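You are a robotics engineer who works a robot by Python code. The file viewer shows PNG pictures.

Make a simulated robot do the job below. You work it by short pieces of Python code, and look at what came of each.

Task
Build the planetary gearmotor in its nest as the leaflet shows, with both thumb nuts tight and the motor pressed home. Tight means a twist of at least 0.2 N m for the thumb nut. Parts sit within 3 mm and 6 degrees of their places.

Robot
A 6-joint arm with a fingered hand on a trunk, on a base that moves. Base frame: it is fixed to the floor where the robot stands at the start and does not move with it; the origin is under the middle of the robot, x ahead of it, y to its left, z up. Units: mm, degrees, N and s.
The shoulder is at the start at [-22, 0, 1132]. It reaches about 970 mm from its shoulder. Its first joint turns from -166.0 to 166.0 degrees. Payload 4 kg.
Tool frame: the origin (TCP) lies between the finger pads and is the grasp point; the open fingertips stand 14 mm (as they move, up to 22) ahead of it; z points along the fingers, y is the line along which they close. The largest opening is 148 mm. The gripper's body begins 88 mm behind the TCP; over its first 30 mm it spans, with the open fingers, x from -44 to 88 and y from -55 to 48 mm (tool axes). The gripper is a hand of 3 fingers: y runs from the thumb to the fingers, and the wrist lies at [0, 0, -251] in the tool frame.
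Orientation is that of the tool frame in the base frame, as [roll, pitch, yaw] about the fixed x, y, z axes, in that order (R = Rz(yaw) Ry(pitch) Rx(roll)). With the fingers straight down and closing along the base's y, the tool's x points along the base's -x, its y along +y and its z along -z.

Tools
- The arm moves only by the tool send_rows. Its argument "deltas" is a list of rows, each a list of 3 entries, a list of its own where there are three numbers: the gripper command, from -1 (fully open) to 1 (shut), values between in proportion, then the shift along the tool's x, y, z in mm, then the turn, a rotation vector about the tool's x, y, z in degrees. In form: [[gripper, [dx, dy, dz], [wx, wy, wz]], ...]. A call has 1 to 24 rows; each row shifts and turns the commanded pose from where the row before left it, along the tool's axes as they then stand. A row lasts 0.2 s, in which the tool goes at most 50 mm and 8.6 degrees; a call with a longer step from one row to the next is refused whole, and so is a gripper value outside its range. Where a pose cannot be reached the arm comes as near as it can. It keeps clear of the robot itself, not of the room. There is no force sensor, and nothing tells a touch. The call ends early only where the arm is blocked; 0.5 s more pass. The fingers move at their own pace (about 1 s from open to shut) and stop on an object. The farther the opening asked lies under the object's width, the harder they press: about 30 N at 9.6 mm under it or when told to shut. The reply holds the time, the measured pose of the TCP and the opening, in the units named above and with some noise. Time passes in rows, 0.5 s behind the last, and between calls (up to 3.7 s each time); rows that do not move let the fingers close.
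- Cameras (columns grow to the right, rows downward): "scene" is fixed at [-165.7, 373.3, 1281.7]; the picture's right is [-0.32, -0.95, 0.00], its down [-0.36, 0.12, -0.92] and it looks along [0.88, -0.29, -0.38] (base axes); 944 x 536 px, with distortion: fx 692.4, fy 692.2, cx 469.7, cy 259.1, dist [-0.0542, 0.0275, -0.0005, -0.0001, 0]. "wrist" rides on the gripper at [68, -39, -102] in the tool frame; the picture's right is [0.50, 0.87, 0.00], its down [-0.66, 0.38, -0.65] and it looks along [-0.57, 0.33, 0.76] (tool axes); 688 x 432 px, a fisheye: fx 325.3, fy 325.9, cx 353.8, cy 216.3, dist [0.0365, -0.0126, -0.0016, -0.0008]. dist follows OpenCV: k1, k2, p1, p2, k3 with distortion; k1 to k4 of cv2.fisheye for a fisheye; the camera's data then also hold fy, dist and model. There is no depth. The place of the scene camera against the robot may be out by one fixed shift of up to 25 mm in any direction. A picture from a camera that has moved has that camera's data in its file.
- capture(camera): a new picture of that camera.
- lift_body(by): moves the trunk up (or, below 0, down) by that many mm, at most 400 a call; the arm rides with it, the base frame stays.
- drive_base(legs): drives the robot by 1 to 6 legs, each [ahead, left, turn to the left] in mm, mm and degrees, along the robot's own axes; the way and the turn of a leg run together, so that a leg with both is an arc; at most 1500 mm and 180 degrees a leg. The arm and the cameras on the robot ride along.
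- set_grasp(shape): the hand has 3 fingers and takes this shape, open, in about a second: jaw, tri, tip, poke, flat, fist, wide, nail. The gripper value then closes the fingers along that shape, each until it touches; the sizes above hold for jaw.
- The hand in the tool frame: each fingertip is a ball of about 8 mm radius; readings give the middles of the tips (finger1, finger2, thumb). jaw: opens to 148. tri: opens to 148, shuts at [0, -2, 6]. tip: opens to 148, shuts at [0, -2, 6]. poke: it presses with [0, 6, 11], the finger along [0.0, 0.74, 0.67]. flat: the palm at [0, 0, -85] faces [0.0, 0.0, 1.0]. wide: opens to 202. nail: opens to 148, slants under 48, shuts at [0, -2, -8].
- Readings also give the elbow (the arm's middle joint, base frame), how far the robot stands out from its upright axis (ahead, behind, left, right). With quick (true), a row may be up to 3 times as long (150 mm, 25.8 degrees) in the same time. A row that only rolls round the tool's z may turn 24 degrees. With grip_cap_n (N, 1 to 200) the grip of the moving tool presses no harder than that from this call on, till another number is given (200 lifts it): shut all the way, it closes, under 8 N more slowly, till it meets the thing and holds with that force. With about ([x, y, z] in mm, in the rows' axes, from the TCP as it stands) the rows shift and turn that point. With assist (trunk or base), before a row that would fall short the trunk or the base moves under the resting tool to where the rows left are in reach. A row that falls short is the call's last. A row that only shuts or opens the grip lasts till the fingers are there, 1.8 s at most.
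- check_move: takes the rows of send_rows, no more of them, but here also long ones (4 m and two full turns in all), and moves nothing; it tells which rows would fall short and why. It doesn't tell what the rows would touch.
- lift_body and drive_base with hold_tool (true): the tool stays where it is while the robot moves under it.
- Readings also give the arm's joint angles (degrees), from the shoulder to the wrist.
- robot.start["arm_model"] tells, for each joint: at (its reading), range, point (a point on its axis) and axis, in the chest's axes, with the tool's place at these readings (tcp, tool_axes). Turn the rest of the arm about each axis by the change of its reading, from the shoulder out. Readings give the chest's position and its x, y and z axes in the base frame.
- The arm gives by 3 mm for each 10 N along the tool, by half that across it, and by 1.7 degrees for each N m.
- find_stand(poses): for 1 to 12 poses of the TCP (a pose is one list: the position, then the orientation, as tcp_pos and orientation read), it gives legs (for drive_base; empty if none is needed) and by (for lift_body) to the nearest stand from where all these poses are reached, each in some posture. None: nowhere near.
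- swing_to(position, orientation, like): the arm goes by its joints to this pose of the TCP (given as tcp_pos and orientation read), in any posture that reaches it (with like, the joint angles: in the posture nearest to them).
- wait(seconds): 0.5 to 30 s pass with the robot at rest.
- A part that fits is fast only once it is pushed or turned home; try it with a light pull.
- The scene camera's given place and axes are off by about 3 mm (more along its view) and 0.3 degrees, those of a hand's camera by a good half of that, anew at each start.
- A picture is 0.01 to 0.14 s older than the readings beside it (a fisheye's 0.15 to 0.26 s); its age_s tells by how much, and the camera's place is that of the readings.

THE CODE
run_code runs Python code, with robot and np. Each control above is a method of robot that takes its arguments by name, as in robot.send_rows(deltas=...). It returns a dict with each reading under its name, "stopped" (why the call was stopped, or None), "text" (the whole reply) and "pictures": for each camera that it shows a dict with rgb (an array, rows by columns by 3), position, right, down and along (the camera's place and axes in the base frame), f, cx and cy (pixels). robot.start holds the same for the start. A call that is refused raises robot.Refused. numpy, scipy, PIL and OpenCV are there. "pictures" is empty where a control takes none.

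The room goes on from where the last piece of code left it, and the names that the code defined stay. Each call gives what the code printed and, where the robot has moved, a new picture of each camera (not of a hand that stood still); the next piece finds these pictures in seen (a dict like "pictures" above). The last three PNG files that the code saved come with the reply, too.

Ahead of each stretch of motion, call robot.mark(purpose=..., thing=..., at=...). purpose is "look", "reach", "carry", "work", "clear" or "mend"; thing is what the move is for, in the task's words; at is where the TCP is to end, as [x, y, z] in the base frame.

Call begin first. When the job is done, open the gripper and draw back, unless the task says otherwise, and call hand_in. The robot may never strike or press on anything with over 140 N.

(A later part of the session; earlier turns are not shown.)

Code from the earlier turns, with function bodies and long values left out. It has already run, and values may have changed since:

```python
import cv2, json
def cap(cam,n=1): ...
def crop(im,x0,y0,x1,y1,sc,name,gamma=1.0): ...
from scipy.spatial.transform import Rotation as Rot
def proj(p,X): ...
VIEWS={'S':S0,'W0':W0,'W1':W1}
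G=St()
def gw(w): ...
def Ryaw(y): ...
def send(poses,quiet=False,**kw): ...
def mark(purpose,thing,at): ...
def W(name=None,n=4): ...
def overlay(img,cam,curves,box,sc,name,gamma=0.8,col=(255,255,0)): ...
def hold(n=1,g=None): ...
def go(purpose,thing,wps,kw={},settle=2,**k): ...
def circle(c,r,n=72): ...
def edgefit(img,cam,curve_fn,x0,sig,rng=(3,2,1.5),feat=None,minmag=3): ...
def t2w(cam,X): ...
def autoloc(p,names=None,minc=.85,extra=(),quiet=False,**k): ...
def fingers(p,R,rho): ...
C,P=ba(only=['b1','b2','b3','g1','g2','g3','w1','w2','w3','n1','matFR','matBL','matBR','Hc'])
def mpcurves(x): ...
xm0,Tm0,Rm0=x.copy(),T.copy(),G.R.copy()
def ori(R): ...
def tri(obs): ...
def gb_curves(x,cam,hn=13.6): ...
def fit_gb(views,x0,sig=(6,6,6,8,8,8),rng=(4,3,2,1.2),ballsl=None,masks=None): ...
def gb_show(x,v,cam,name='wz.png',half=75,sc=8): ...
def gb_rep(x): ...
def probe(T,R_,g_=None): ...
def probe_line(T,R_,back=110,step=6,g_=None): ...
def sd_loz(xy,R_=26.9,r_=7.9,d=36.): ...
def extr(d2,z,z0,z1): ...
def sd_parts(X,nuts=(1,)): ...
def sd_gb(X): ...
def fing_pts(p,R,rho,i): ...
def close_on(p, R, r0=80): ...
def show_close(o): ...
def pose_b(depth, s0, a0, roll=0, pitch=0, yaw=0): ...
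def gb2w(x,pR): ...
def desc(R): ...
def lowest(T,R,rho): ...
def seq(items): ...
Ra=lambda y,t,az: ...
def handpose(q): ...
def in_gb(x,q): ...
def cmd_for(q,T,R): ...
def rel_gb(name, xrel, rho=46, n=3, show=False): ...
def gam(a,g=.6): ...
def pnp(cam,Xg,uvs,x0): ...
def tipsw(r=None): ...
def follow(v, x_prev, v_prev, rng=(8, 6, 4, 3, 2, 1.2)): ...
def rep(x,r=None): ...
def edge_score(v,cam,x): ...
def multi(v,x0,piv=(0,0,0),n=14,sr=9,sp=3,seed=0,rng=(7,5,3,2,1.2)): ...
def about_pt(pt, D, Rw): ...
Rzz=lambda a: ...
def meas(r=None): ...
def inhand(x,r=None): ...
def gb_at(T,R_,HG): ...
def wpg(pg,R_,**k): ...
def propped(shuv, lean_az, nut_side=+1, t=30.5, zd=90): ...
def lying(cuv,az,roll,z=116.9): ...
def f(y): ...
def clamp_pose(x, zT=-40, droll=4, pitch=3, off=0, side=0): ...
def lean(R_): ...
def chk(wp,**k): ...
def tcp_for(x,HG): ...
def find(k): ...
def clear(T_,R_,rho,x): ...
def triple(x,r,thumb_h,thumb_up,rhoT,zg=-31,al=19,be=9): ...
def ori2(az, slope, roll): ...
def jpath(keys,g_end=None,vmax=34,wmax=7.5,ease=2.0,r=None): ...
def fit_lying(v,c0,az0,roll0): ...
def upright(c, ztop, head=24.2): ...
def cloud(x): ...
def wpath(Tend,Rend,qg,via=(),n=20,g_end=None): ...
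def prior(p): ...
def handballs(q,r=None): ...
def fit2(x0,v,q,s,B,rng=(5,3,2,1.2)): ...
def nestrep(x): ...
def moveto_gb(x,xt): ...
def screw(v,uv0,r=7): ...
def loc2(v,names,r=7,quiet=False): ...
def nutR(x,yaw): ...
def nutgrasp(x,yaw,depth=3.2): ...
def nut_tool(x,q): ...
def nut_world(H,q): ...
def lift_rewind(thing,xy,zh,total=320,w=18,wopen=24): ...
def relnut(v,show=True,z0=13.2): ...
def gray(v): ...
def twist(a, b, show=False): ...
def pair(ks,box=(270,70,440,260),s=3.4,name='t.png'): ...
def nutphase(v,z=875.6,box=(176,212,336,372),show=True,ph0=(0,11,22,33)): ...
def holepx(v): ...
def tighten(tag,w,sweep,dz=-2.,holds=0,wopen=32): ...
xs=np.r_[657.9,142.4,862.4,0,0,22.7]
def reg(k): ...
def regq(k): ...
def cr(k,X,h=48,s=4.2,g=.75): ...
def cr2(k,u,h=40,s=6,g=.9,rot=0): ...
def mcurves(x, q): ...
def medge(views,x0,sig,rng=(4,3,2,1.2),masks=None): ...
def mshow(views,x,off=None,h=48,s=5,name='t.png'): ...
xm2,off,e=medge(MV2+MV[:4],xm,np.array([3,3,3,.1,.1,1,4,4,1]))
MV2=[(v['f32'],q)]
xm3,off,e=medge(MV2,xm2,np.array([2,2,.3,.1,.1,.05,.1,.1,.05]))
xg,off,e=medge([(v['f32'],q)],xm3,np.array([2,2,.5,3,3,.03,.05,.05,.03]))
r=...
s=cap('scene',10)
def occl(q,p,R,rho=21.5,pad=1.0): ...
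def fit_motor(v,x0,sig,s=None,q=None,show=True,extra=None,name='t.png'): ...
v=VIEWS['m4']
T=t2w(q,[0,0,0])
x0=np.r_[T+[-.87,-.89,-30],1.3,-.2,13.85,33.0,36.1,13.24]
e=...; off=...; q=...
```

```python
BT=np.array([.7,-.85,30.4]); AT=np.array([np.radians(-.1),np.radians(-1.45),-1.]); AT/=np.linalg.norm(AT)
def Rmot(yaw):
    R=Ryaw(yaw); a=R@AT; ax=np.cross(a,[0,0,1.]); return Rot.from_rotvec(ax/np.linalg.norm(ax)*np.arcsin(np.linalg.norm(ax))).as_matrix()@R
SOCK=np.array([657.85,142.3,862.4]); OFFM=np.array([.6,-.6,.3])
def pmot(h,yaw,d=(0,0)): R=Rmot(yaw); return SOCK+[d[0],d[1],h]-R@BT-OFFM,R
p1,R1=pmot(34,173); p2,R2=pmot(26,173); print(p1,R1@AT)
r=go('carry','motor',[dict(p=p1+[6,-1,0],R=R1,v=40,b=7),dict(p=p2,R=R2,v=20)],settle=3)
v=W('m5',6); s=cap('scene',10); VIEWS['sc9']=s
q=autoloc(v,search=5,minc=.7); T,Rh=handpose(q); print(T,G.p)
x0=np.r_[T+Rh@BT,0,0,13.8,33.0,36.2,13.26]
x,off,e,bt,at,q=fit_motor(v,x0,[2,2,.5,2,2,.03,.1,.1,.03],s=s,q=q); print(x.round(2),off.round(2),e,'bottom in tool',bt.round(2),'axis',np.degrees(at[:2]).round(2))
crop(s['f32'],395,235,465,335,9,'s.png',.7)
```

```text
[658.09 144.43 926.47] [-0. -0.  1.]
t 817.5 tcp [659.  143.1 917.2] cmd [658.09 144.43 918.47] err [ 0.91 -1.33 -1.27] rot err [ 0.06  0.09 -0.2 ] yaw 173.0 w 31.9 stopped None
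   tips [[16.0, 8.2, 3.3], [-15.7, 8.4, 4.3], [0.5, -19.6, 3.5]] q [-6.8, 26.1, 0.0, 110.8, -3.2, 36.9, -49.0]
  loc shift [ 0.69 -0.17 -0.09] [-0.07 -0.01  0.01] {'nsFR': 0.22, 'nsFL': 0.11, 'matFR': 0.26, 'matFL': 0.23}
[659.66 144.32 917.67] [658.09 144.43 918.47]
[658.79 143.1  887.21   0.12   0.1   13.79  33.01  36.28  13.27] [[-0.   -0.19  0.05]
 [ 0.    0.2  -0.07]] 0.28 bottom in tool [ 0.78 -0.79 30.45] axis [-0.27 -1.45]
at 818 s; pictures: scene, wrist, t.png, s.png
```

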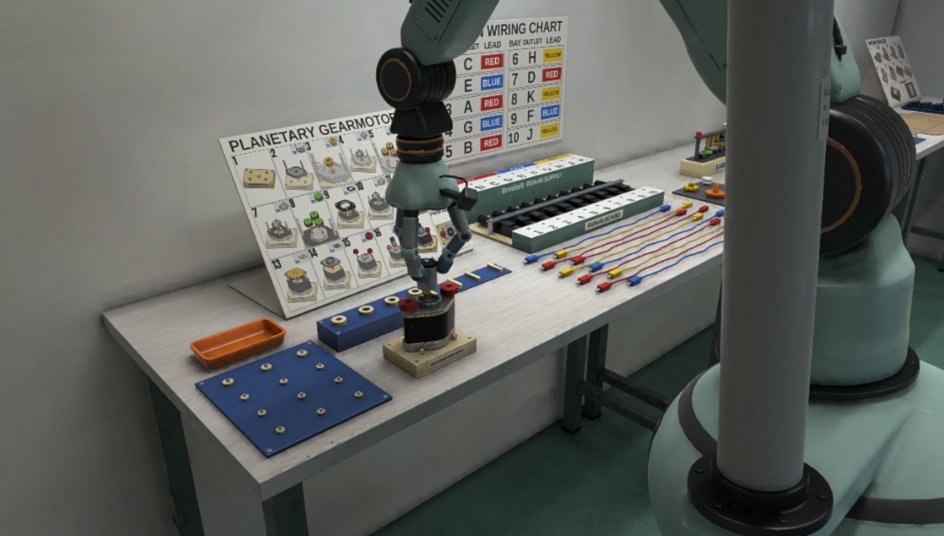

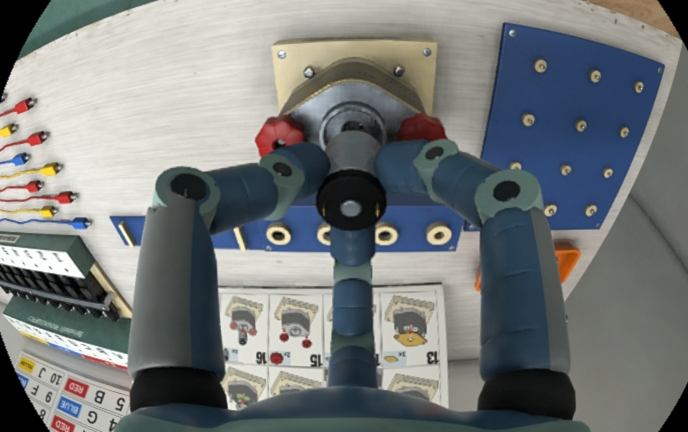

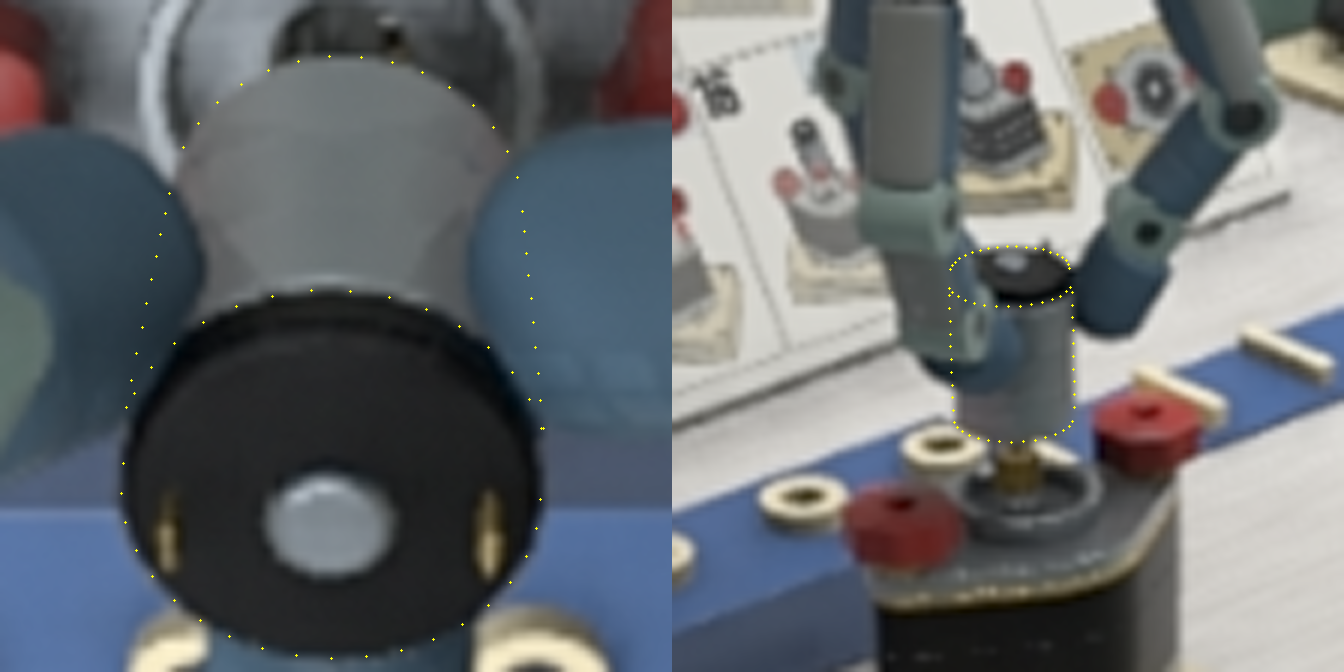

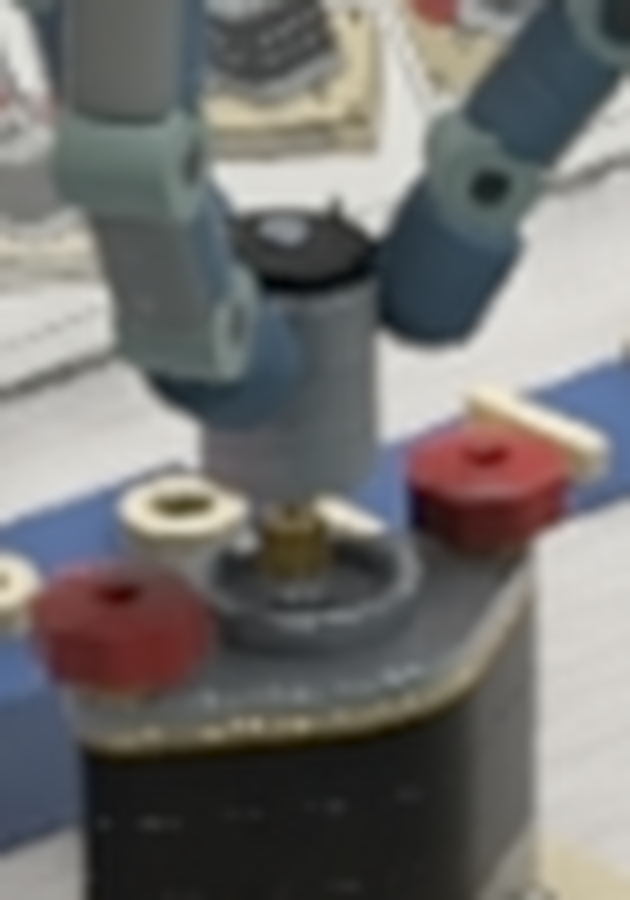

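```python
def plate_rel(v,q,xmot,x0=None,sig=(1.5,1.5,.3,.15,.15,.5),show=True):
    x0=np.r_[xs if x0 is None else x0]; im=v['f32']; p,R=handpose(q)
    Rm=Rot.from_rotvec(np.radians([xmot[3],xmot[4],0])).as_matrix()
    pts=np.vstack([circle((0,0,z),14.9,40) for z in (0,36)])@Rm.T+xmot[:3]
    bad=((im[...,2]>im[...,0]*1.35)|(im[...,0]>im[...,1]*1.5)).astype(np.uint8); bad=cv2.dilate(bad,np.ones((5,5),np.uint8))
    cv2.fillConvexPoly(bad,cv2.convexHull(np.round(proj(q,pts)).astype(np.int32)),1); oc=occl(q,p,R)
    def cur(y): c=mpcurves(np.r_[y,xm0[6:]]); return [c[0],c[4],c[5]]
    x=x0.copy()
    for rng in ((3,2),(1.5,1.2)):
        M=[]
        for c in cur(x):
            uv=np.clip(np.round(proj(q,c)).astype(int),4,[683,427]); M.append(((bad[uv[:,1],uv[:,0]]==0)&oc(c,0)).astype(float))
        fn=lambda y:list(zip(cur(y),M))
        x,e,n=edgefit(im,q,fn,x if rng[0]<2 else x0,np.array(sig),rng=rng)
    if show:
        u=proj(q,x[None,:3])[0].astype(int); b=(max(0,u[0]-85),max(0,u[1]-65))
        overlay(im,q,[c[m>0] for c,m in fn(x)]+[circle(x[:3],6,36)]+[c_[::2] for c_ in mcurves(xmot,q)],(b[0],b[1],b[0]+170,b[1]+150),6,'w2.png',gamma=.8)
    return x,e,n
def state(name,useS=False,sigp=(1.5,1.5,.3,.15,.15,.5),n=5):
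    v=W(name,n) if name not in VIEWS or name.endswith('!') else VIEWS[name]
    q=autoloc(v,search=5,minc=.7,quiet=True); T,Rh=handpose(q); a=Rh@AT
    x0=np.r_[T+Rh@BT,-np.degrees(a[1]),np.degrees(a[0]),13.8,33.0,36.2,13.26]
    x,off,e,bt,at,q=fit_motor(v,x0,[1.5,1.5,.6,2,2,.02,.05,.05,.02],q=q,extra=lambda cu,ci:cu[:,2]>870.5)
    xp,ep,n=plate_rel(v,q,x,sig=sigp)
    print(name,'T',T.round(2),'cmd',G.p.round(2),'| motor',x[:5].round(2),e,'in tool',bt.round(2),np.degrees(at[:2]).round(2),'\n   plate',xp.round(2),ep,n,'| motor-plate',(x[:3]+off[0]-xp[:3]).round(2))
    return x,xp,T
x,xp,T=state('m5')
```

```text
m5 T [659.66 144.32 917.67] cmd [658.09 144.43 918.47] | motor [658.75 142.89 887.38   0.14   0.09] 0.31 in tool [ 0.82 -0.82 30.31] [-0.27 -1.47] 
   plate [657.72 142.04 861.56   0.11  -0.11  22.68] 0.44 77 | motor-plate [ 1.02  0.85 25.83]
at 818 s; pictures: t.png, w2.png
```

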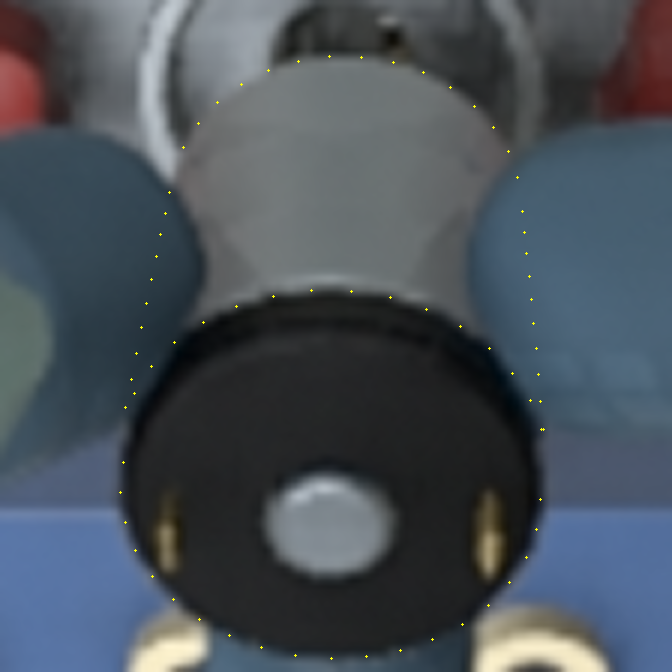

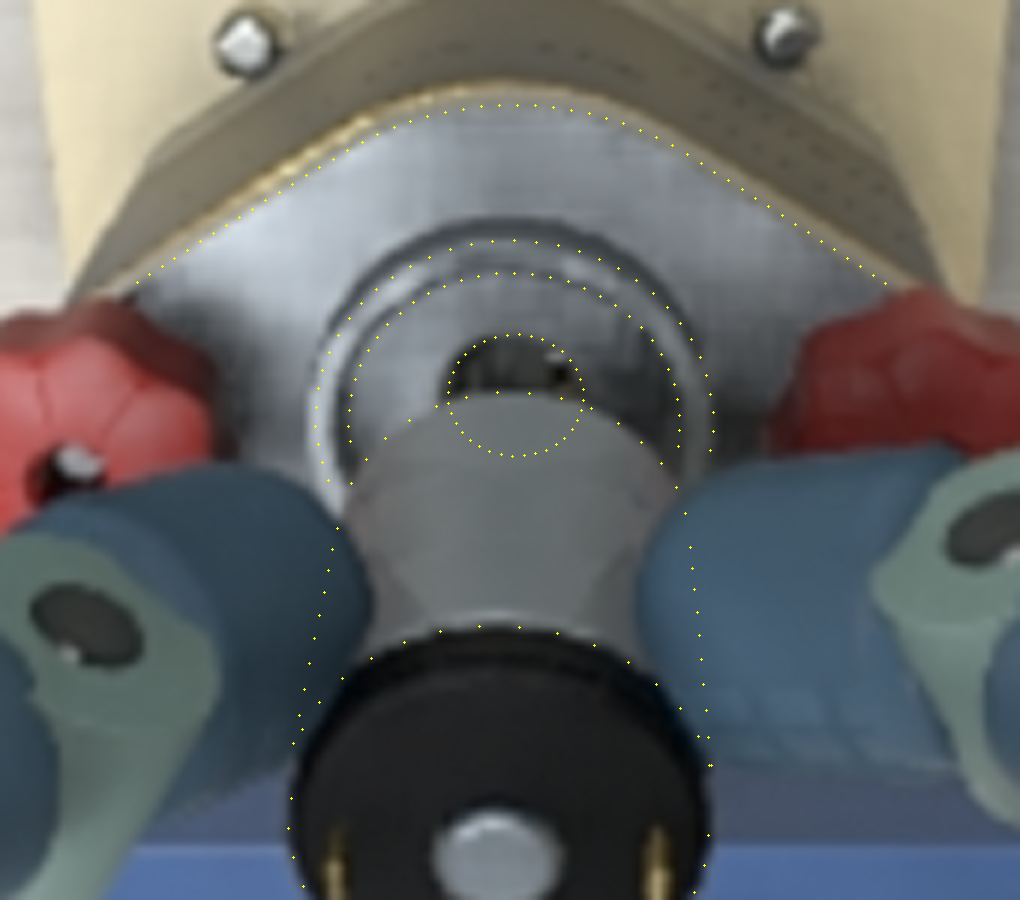

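```python
P1=G.p+[-1.1,-1.1,-6.5]
ps=[(G.p+(P1-G.p)*f,G.R,G.g) for f in (.4,.8,1)]
mark('carry','motor',P1); r=send(ps+[ps[-1]]*2)
x,xp,T=state('m6'); s=cap('scene',10); crop(s['f32'],395,235,465,335,9,'s.png',.7)
```

```text
t 818.6 tcp [655.6 142.1 909.2] cmd [656.99 143.33 911.97] err [-1.39 -1.23 -2.77] rot err [ 0.06  0.09 -0.2 ] yaw 173.0 w 31.9 stopped None
   tips [[16.0, 8.2, 3.3], [-15.7, 8.4, 4.3], [0.5, -19.6, 3.5]] q [-6.7, 26.8, 0.0, 111.2, -3.3, 35.9, -49.0]
m6 T [658.91 143.29 910.45] cmd [656.99 143.33 911.97] | motor [657.98 141.92 880.11   0.19   0.2 ] 0.29 in tool [ 0.75 -0.76 30.36] [-0.2  -1.51] 
   plate [658.86 142.07 858.76   0.04  -0.12  23.3 ] 0.38 81 | motor-plate [-0.89 -0.14 21.36]
at 819 s; pictures: scene, wrist, t.png, w2.png, s.png
```

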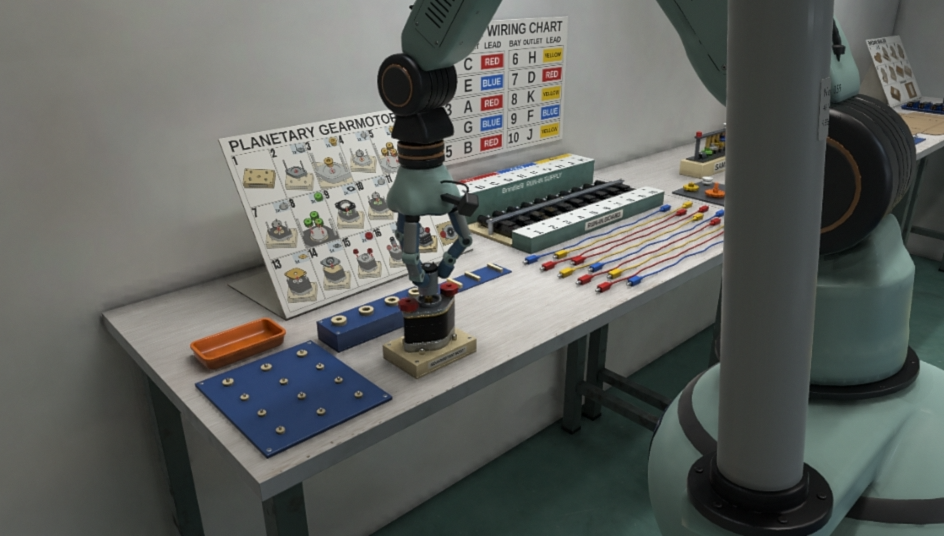

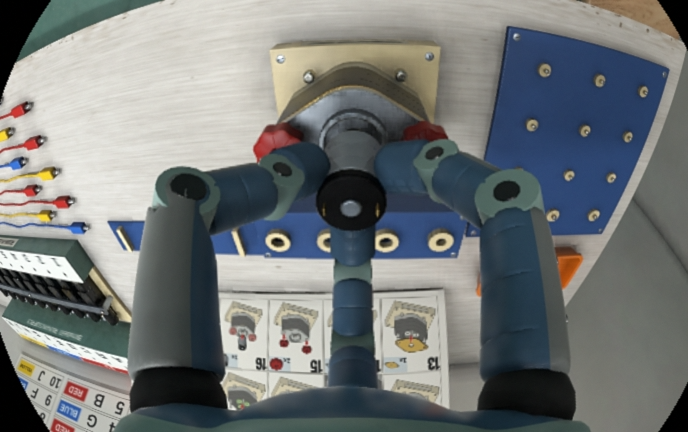

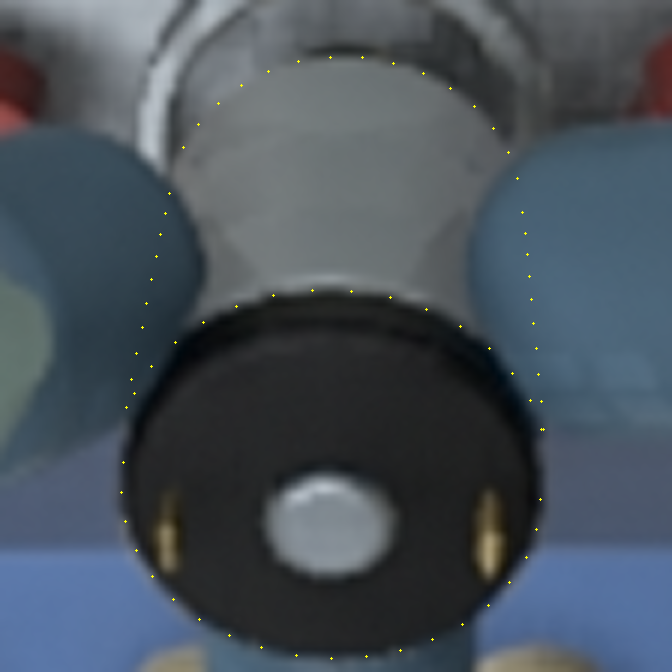

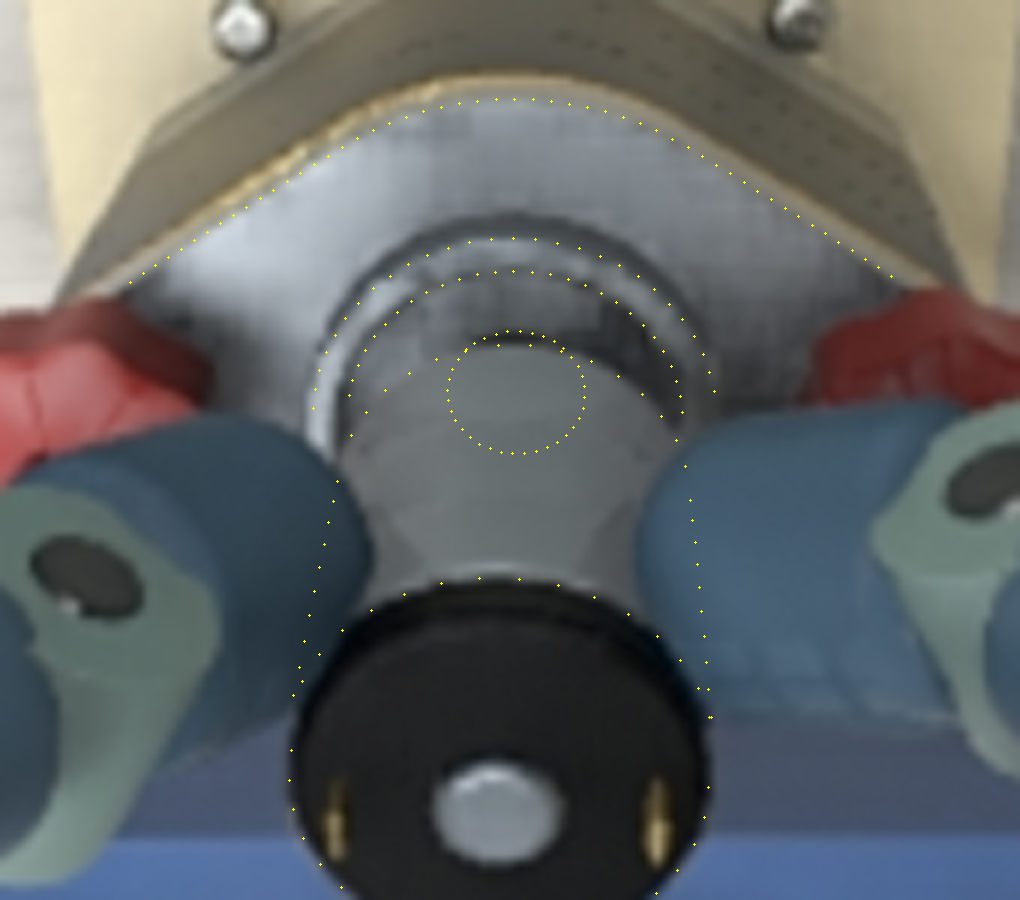

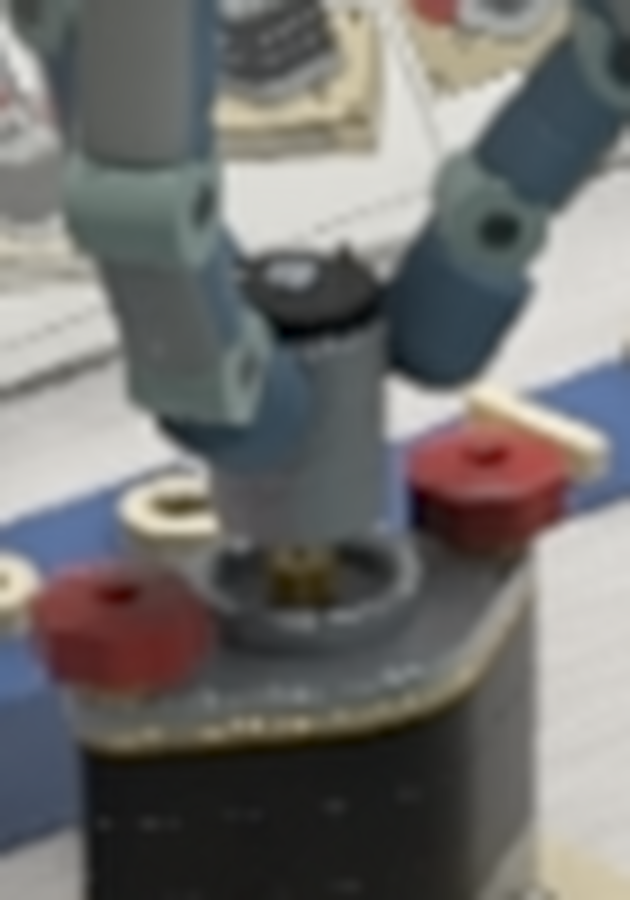

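```python
VIEWS['sc10']=s
for k in ['m5','m6']: x,xp,T=state(k,sigp=(1.5,1.5,.02,.1,.1,.3))
im=s['f32']; cs=mpcurves(np.r_[xs,xm0[6:]])
overlay(im,C['S'],[cs[0][::2],cs[4][::2],cs[5][::2]]+[c_[::2] for c_ in mcurves(x,C['S'])]+[circle(x[:3]-[0,0,16],4.6,16)],(398,255,462,320),16,'s.png',gamma=.7)
```

```text
m5 T [659.66 144.32 917.67] cmd [656.99 143.33 911.97] | motor [658.75 142.89 887.38   0.14   0.09] 0.31 in tool [ 0.82 -0.82 30.31] [-0.27 -1.47] 
   plate [657.48 141.93 862.4    0.05  -0.06  22.8 ] 0.45 76 | motor-plate [ 1.26  0.96 24.99]
m6 T [658.91 143.29 910.45] cmd [656.99 143.33 911.97] | motor [657.98 141.92 880.11   0.19   0.2 ] 0.29 in tool [ 0.75 -0.76 30.36] [-0.2  -1.51] 
   plate [657.79 141.7  862.4    0.03  -0.14  23.43] 0.4 82 | motor-plate [ 0.18  0.23 17.72]
at 819 s; pictures: t.png, w2.png, s.png
```

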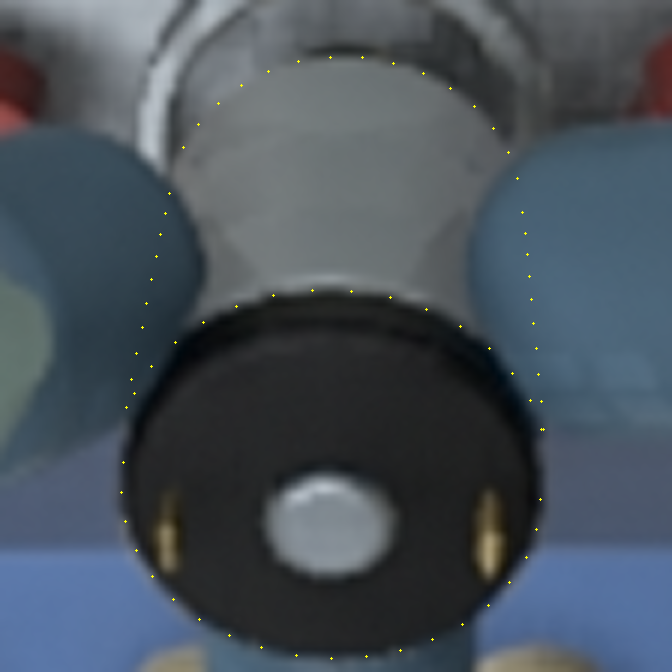

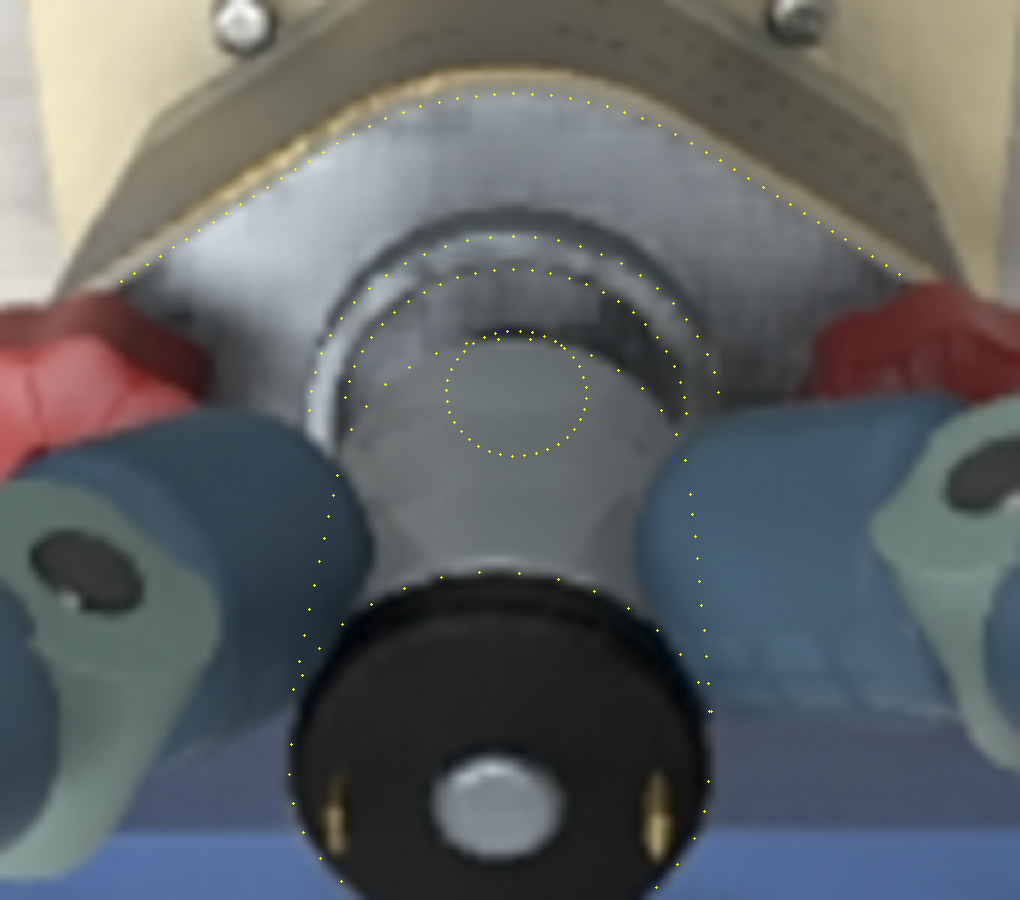

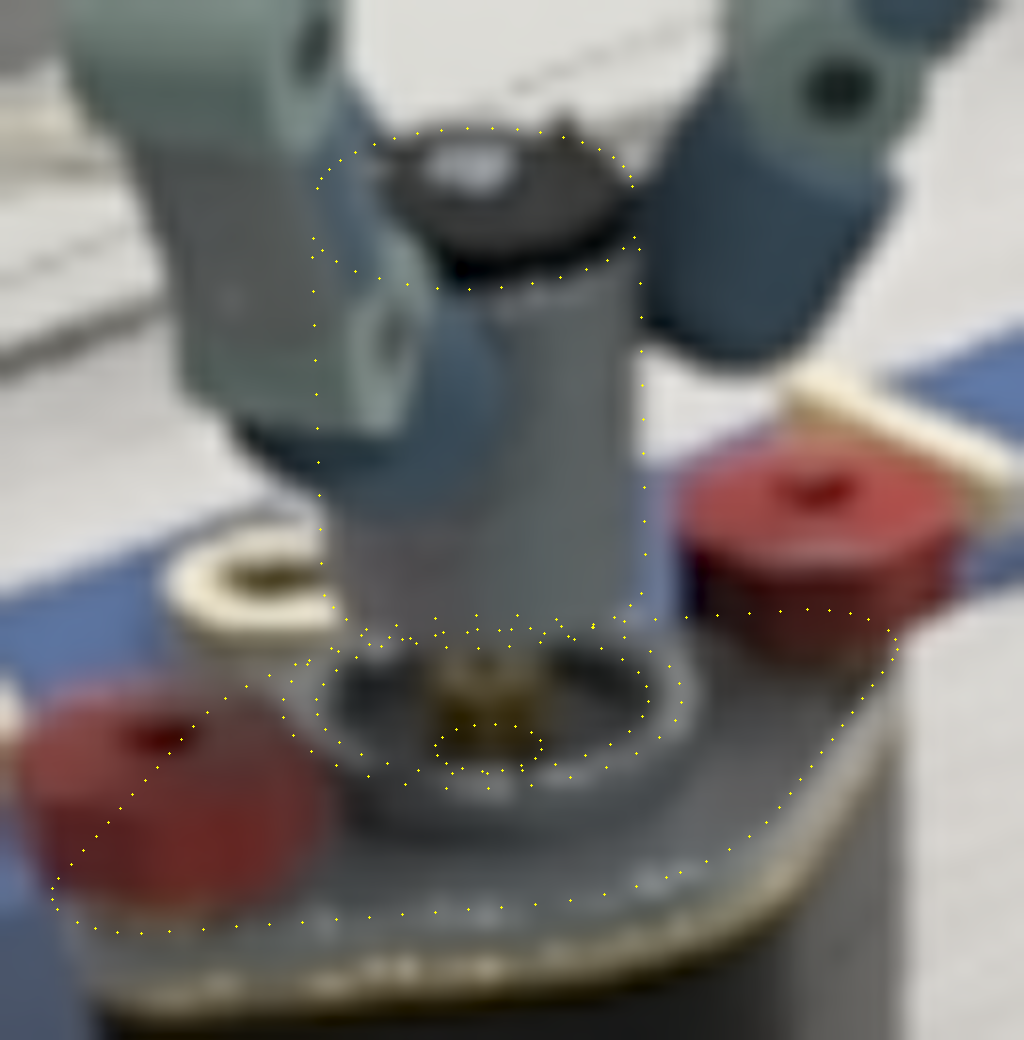

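```python
P1=G.p+[-.3,-.4,-9.8]
ps=[(G.p+np.array([-.3,-.4,0])+np.array([0,0,-9.8])*f,G.R,G.g) for f in (.25,.5,.7,.87,1)]
mark('carry','motor',P1); r=send(ps+[ps[-1]]*2)
SP=(1.5,1.5,.02,.1,.1,.3)
x,xp,T=state('m7',sigp=SP); s=cap('scene',10); crop(s['f32'],395,245,465,345,9,'s.png',.7)
```

```text
t 820.1 tcp [657.  140.9 900.3] cmd [656.69 142.93 902.17] err [ 0.31 -2.03 -1.87] rot err [ 0.06  0.09 -0.2 ] yaw 173.0 w 32.0 stopped None
   tips [[16.0, 8.2, 3.3], [-16.1, 9.4, 3.2], [0.5, -19.6, 3.5]] q [-6.7, 27.8, 0.0, 111.6, -3.4, 34.5, -48.9]
m7 T [657.59 142.5  901.56] cmd [656.69 142.93 902.17] | motor [655.24 141.23 871.88   0.82   1.64] 0.42 in tool [ 2.3  -0.84 29.61] [-1.89 -1.95] 
   plate [657.6  141.82 862.4    0.02  -0.08  23.01] 0.36 60 | motor-plate [-2.39 -0.57  9.56]
at 820 s; pictures: scene, wrist, t.png, w2.png, s.png
```

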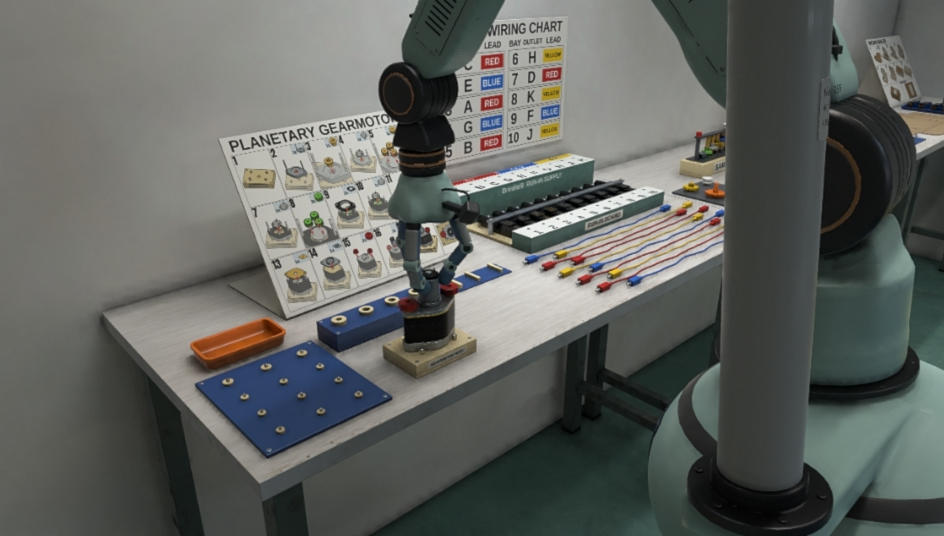

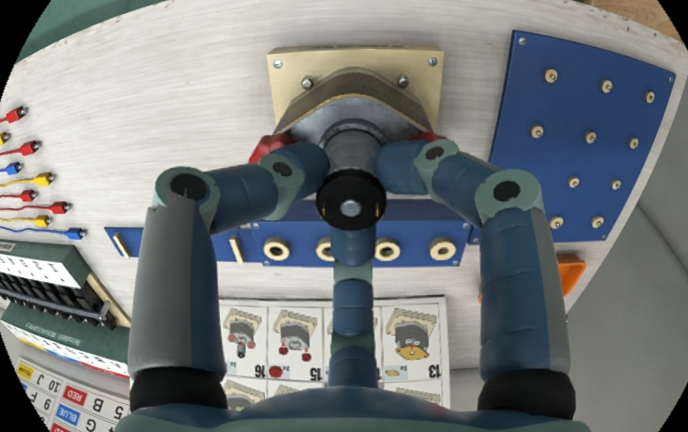

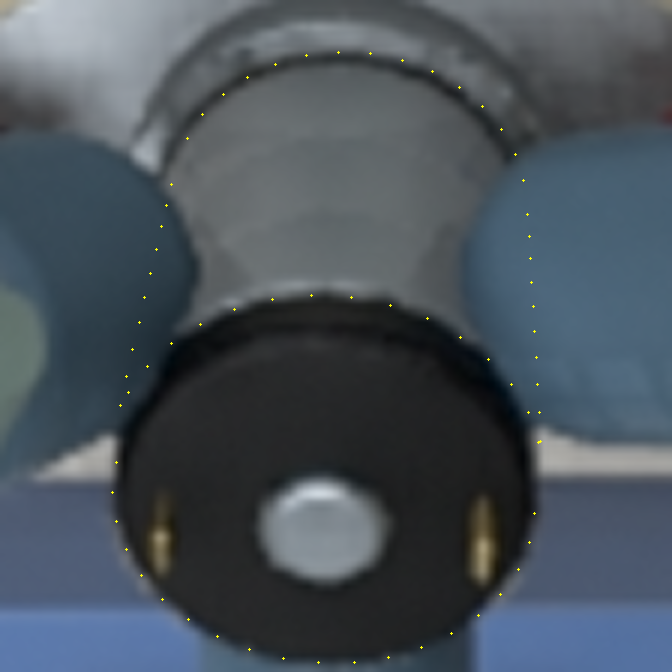

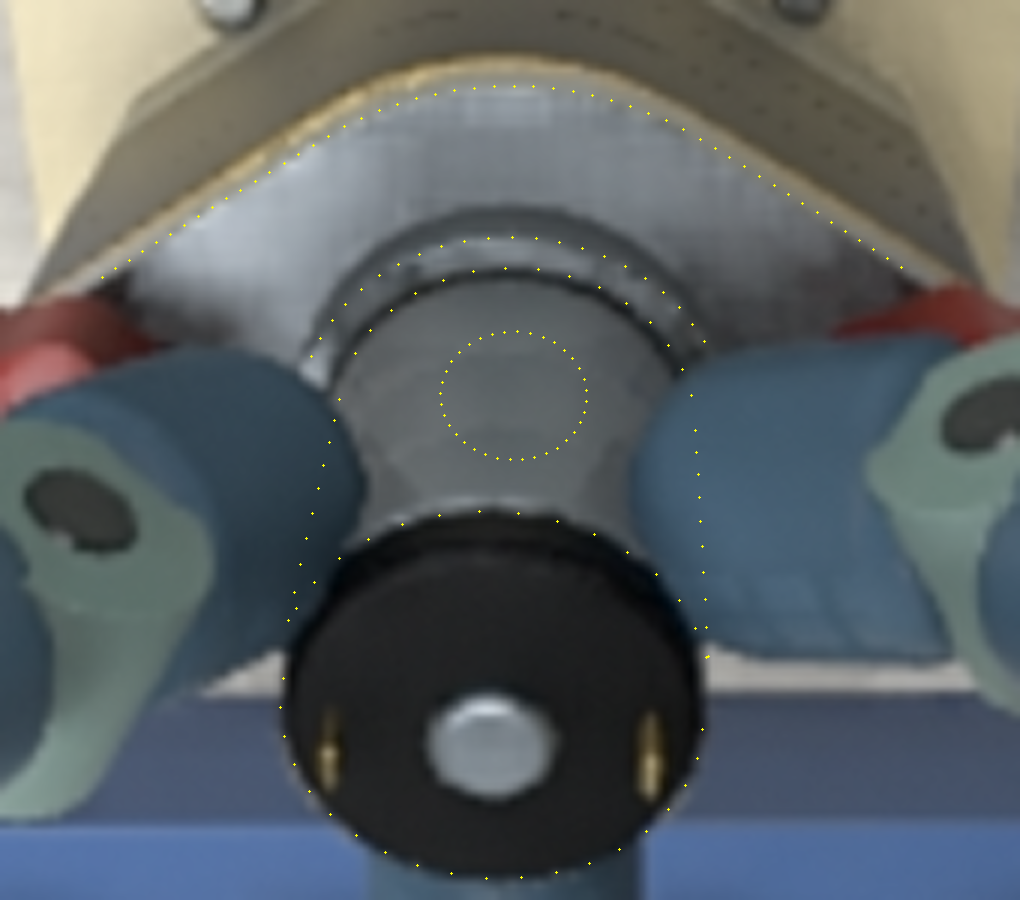

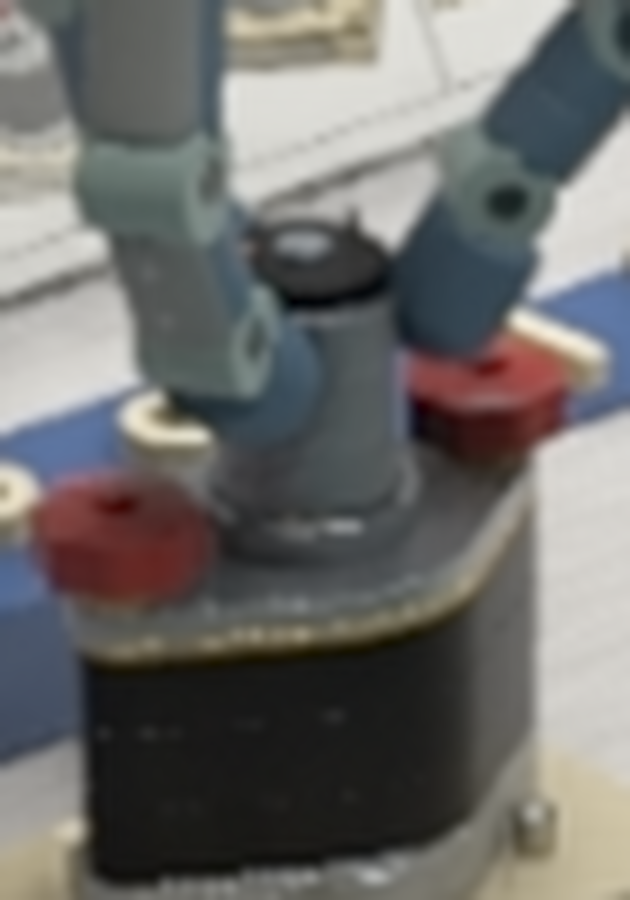

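```python
def capshift(a,b):
    A,B=gray(VIEWS[a]),gray(VIEWS[b]); out=[]
    def feat(v):
        im=v['f32']; g=im.mean(2)
        # centre boss (light on black) and the two terminals (gold)
        sub=g[192:226,334:368]; m=np.clip(sub-60,0,50); yy,xx=np.mgrid[192:226,334:368]; k=(np.hypot(xx-351,yy-208)<15); m=m*k
        c=np.array([(m*xx).sum(),(m*yy).sum()])/m.sum()
        gold=np.clip(im[...,0]-im[...,2]-12,0,None); ts=[]
        for x0,x1 in ((316,336),(366,388)):
            sub=gold[195:224,x0:x1]; yy,xx=np.mgrid[195:224,x0:x1]; ts.append(np.array([(sub*xx).sum(),(sub*yy).sum()])/max(sub.sum(),1e-6))
        return np.r_[c,ts[0],ts[1]]
    return (feat(VIEWS[b])-feat(VIEWS[a])).round(2)
print(capshift('m5','m6'),capshift('m6','m7'))
def state2(name,n=5,show=True):
    v=W(name,n) if name not in VIEWS else VIEWS[name]
    q=autoloc(v,search=5,minc=.7,quiet=True); T,Rh=handpose(q); a=Rh@AT
    x=np.r_[T+Rh@np.array([.78,-.79,30.35]),-np.degrees(a[1]),np.degrees(a[0]),13.8,33.0,36.2,13.26]
    xp,ep,n=plate_rel(v,q,x,sig=SP,show=show)
    print(name,'T-cmd',(T-v['cmd'][0]).round(2),'| motor (if unslipped)',x[:5].round(2),'plate',xp.round(2),ep,'| motor-plate',(x[:3]-xp[:3]).round(2),'cap px',capshift('m6',name),list(q.get('obs',{})))
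    return x,xp,T
for k in ['m5','m6','m7']: state2(k)
```

```text
[ 0.01 -0.03 -0.    0.01 -0.23 -0.35] [-0.04 -0.29 -0.13 -0.68 -0.06 -0.51]
m5 T-cmd [ 1.57 -0.11 -0.8 ] | motor (if unslipped) [658.79 142.91 887.35   0.1   -0.07] plate [657.48 141.93 862.4    0.05  -0.06  22.8 ] 0.45 | motor-plate [ 1.3   0.98 24.95] cap px [-0.01  0.03  0.   -0.01  0.23  0.35] ['nsFR', 'nsFL', 'matFR', 'matFL']
m6 T-cmd [ 1.92 -0.03 -1.52] | motor (if unslipped) [657.94 141.9  880.13   0.12   0.11] plate [657.79 141.7  862.4    0.03  -0.14  23.43] 0.4 | motor-plate [ 0.14  0.2  17.73] cap px [0. 0. 0. 0. 0. 0.] ['nsFR', 'nsFL', 'bsFL', 'matFR', 'matFL']
m7 T-cmd [ 0.9  -0.43 -0.61] | motor (if unslipped) [656.72 141.09 871.23   0.1   -0.08] plate [657.6  141.82 862.4    0.02  -0.08  23.01] 0.36 | motor-plate [-0.87 -0.72  8.83] cap px [-0.04 -0.29 -0.13 -0.68 -0.06 -0.51] ['nsFR', 'nsFL', 'bsFL', 'bsFR', 'matFR', 'matFL']
at 820 s; pictures: w2.png
```

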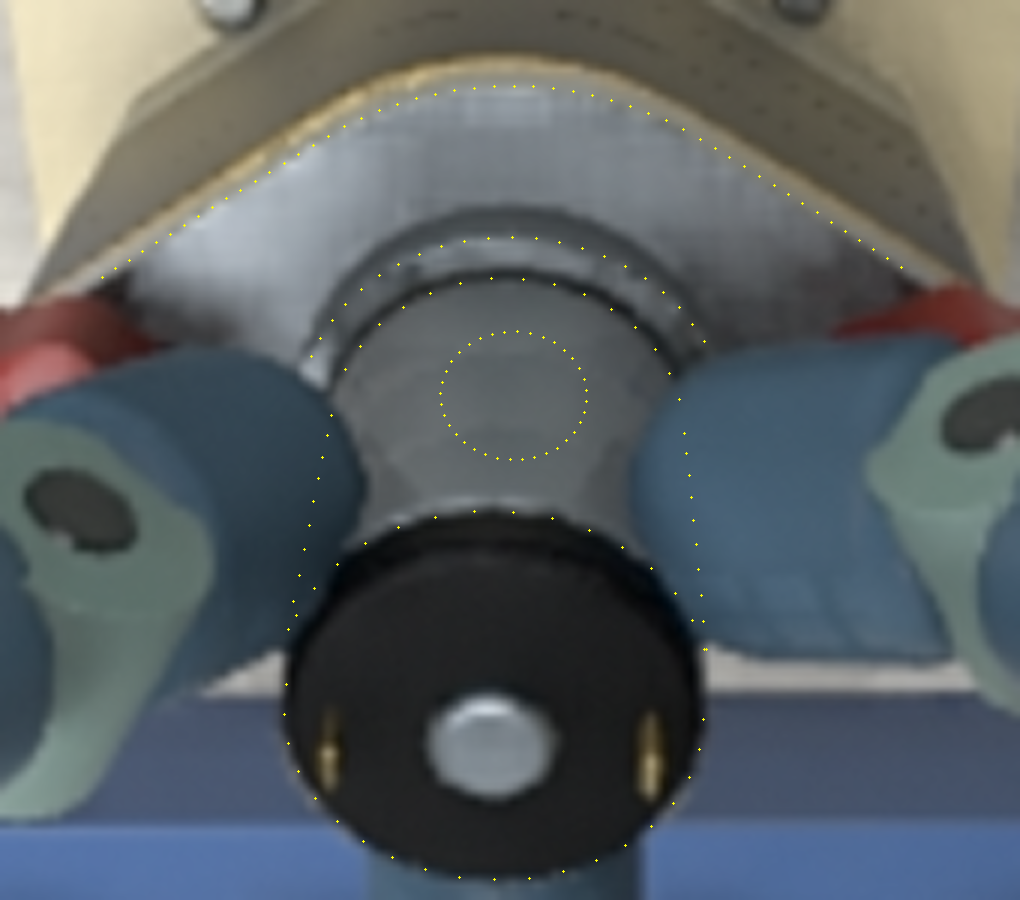

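```python
d=np.array([.7,.6,0])
ps=[(G.p+d*min(1,2.5*f)+np.array([0,0,-6.5])*g_,G.R,G.g) for f,g_ in ((.3,.05),(.5,.2),(.7,.45),(.9,.75),(1,1))]
mark('carry','motor',ps[-1][0]); r=send(ps+[ps[-1]]*2)
x,xp,T=state2('m8'); s=cap('scene',10); crop(s['f32'],395,245,465,345,9,'s.png',.7)
```

```text
t 821.6 tcp [655.2 141.8 894. ] cmd [657.39 143.53 895.67] err [-2.19 -1.73 -1.67] rot err [ 0.06  0.09 -0.2 ] yaw 173.0 w 32.0 stopped None
   tips [[16.0, 8.2, 3.3], [-16.1, 9.4, 3.2], [0.5, -19.6, 3.5]] q [-6.7, 28.6, 0.0, 111.4, -3.4, 33.8, -48.8]
m8 T-cmd [ 0.69 -0.33 -0.57] | motor (if unslipped) [657.21 141.82 864.77   0.15  -0.08] plate [657.61 141.91 862.4   -0.    -0.03  22.71] 0.33 | motor-plate [-0.41 -0.09  2.37] cap px [-0.09 -0.27 -0.13 -0.73 -0.08 -0.42] ['nsFR', 'nsFL', 'bsFL', 'bsFR', 'matFR', 'matFL']
at 822 s; pictures: scene, wrist, w2.png, s.png
```

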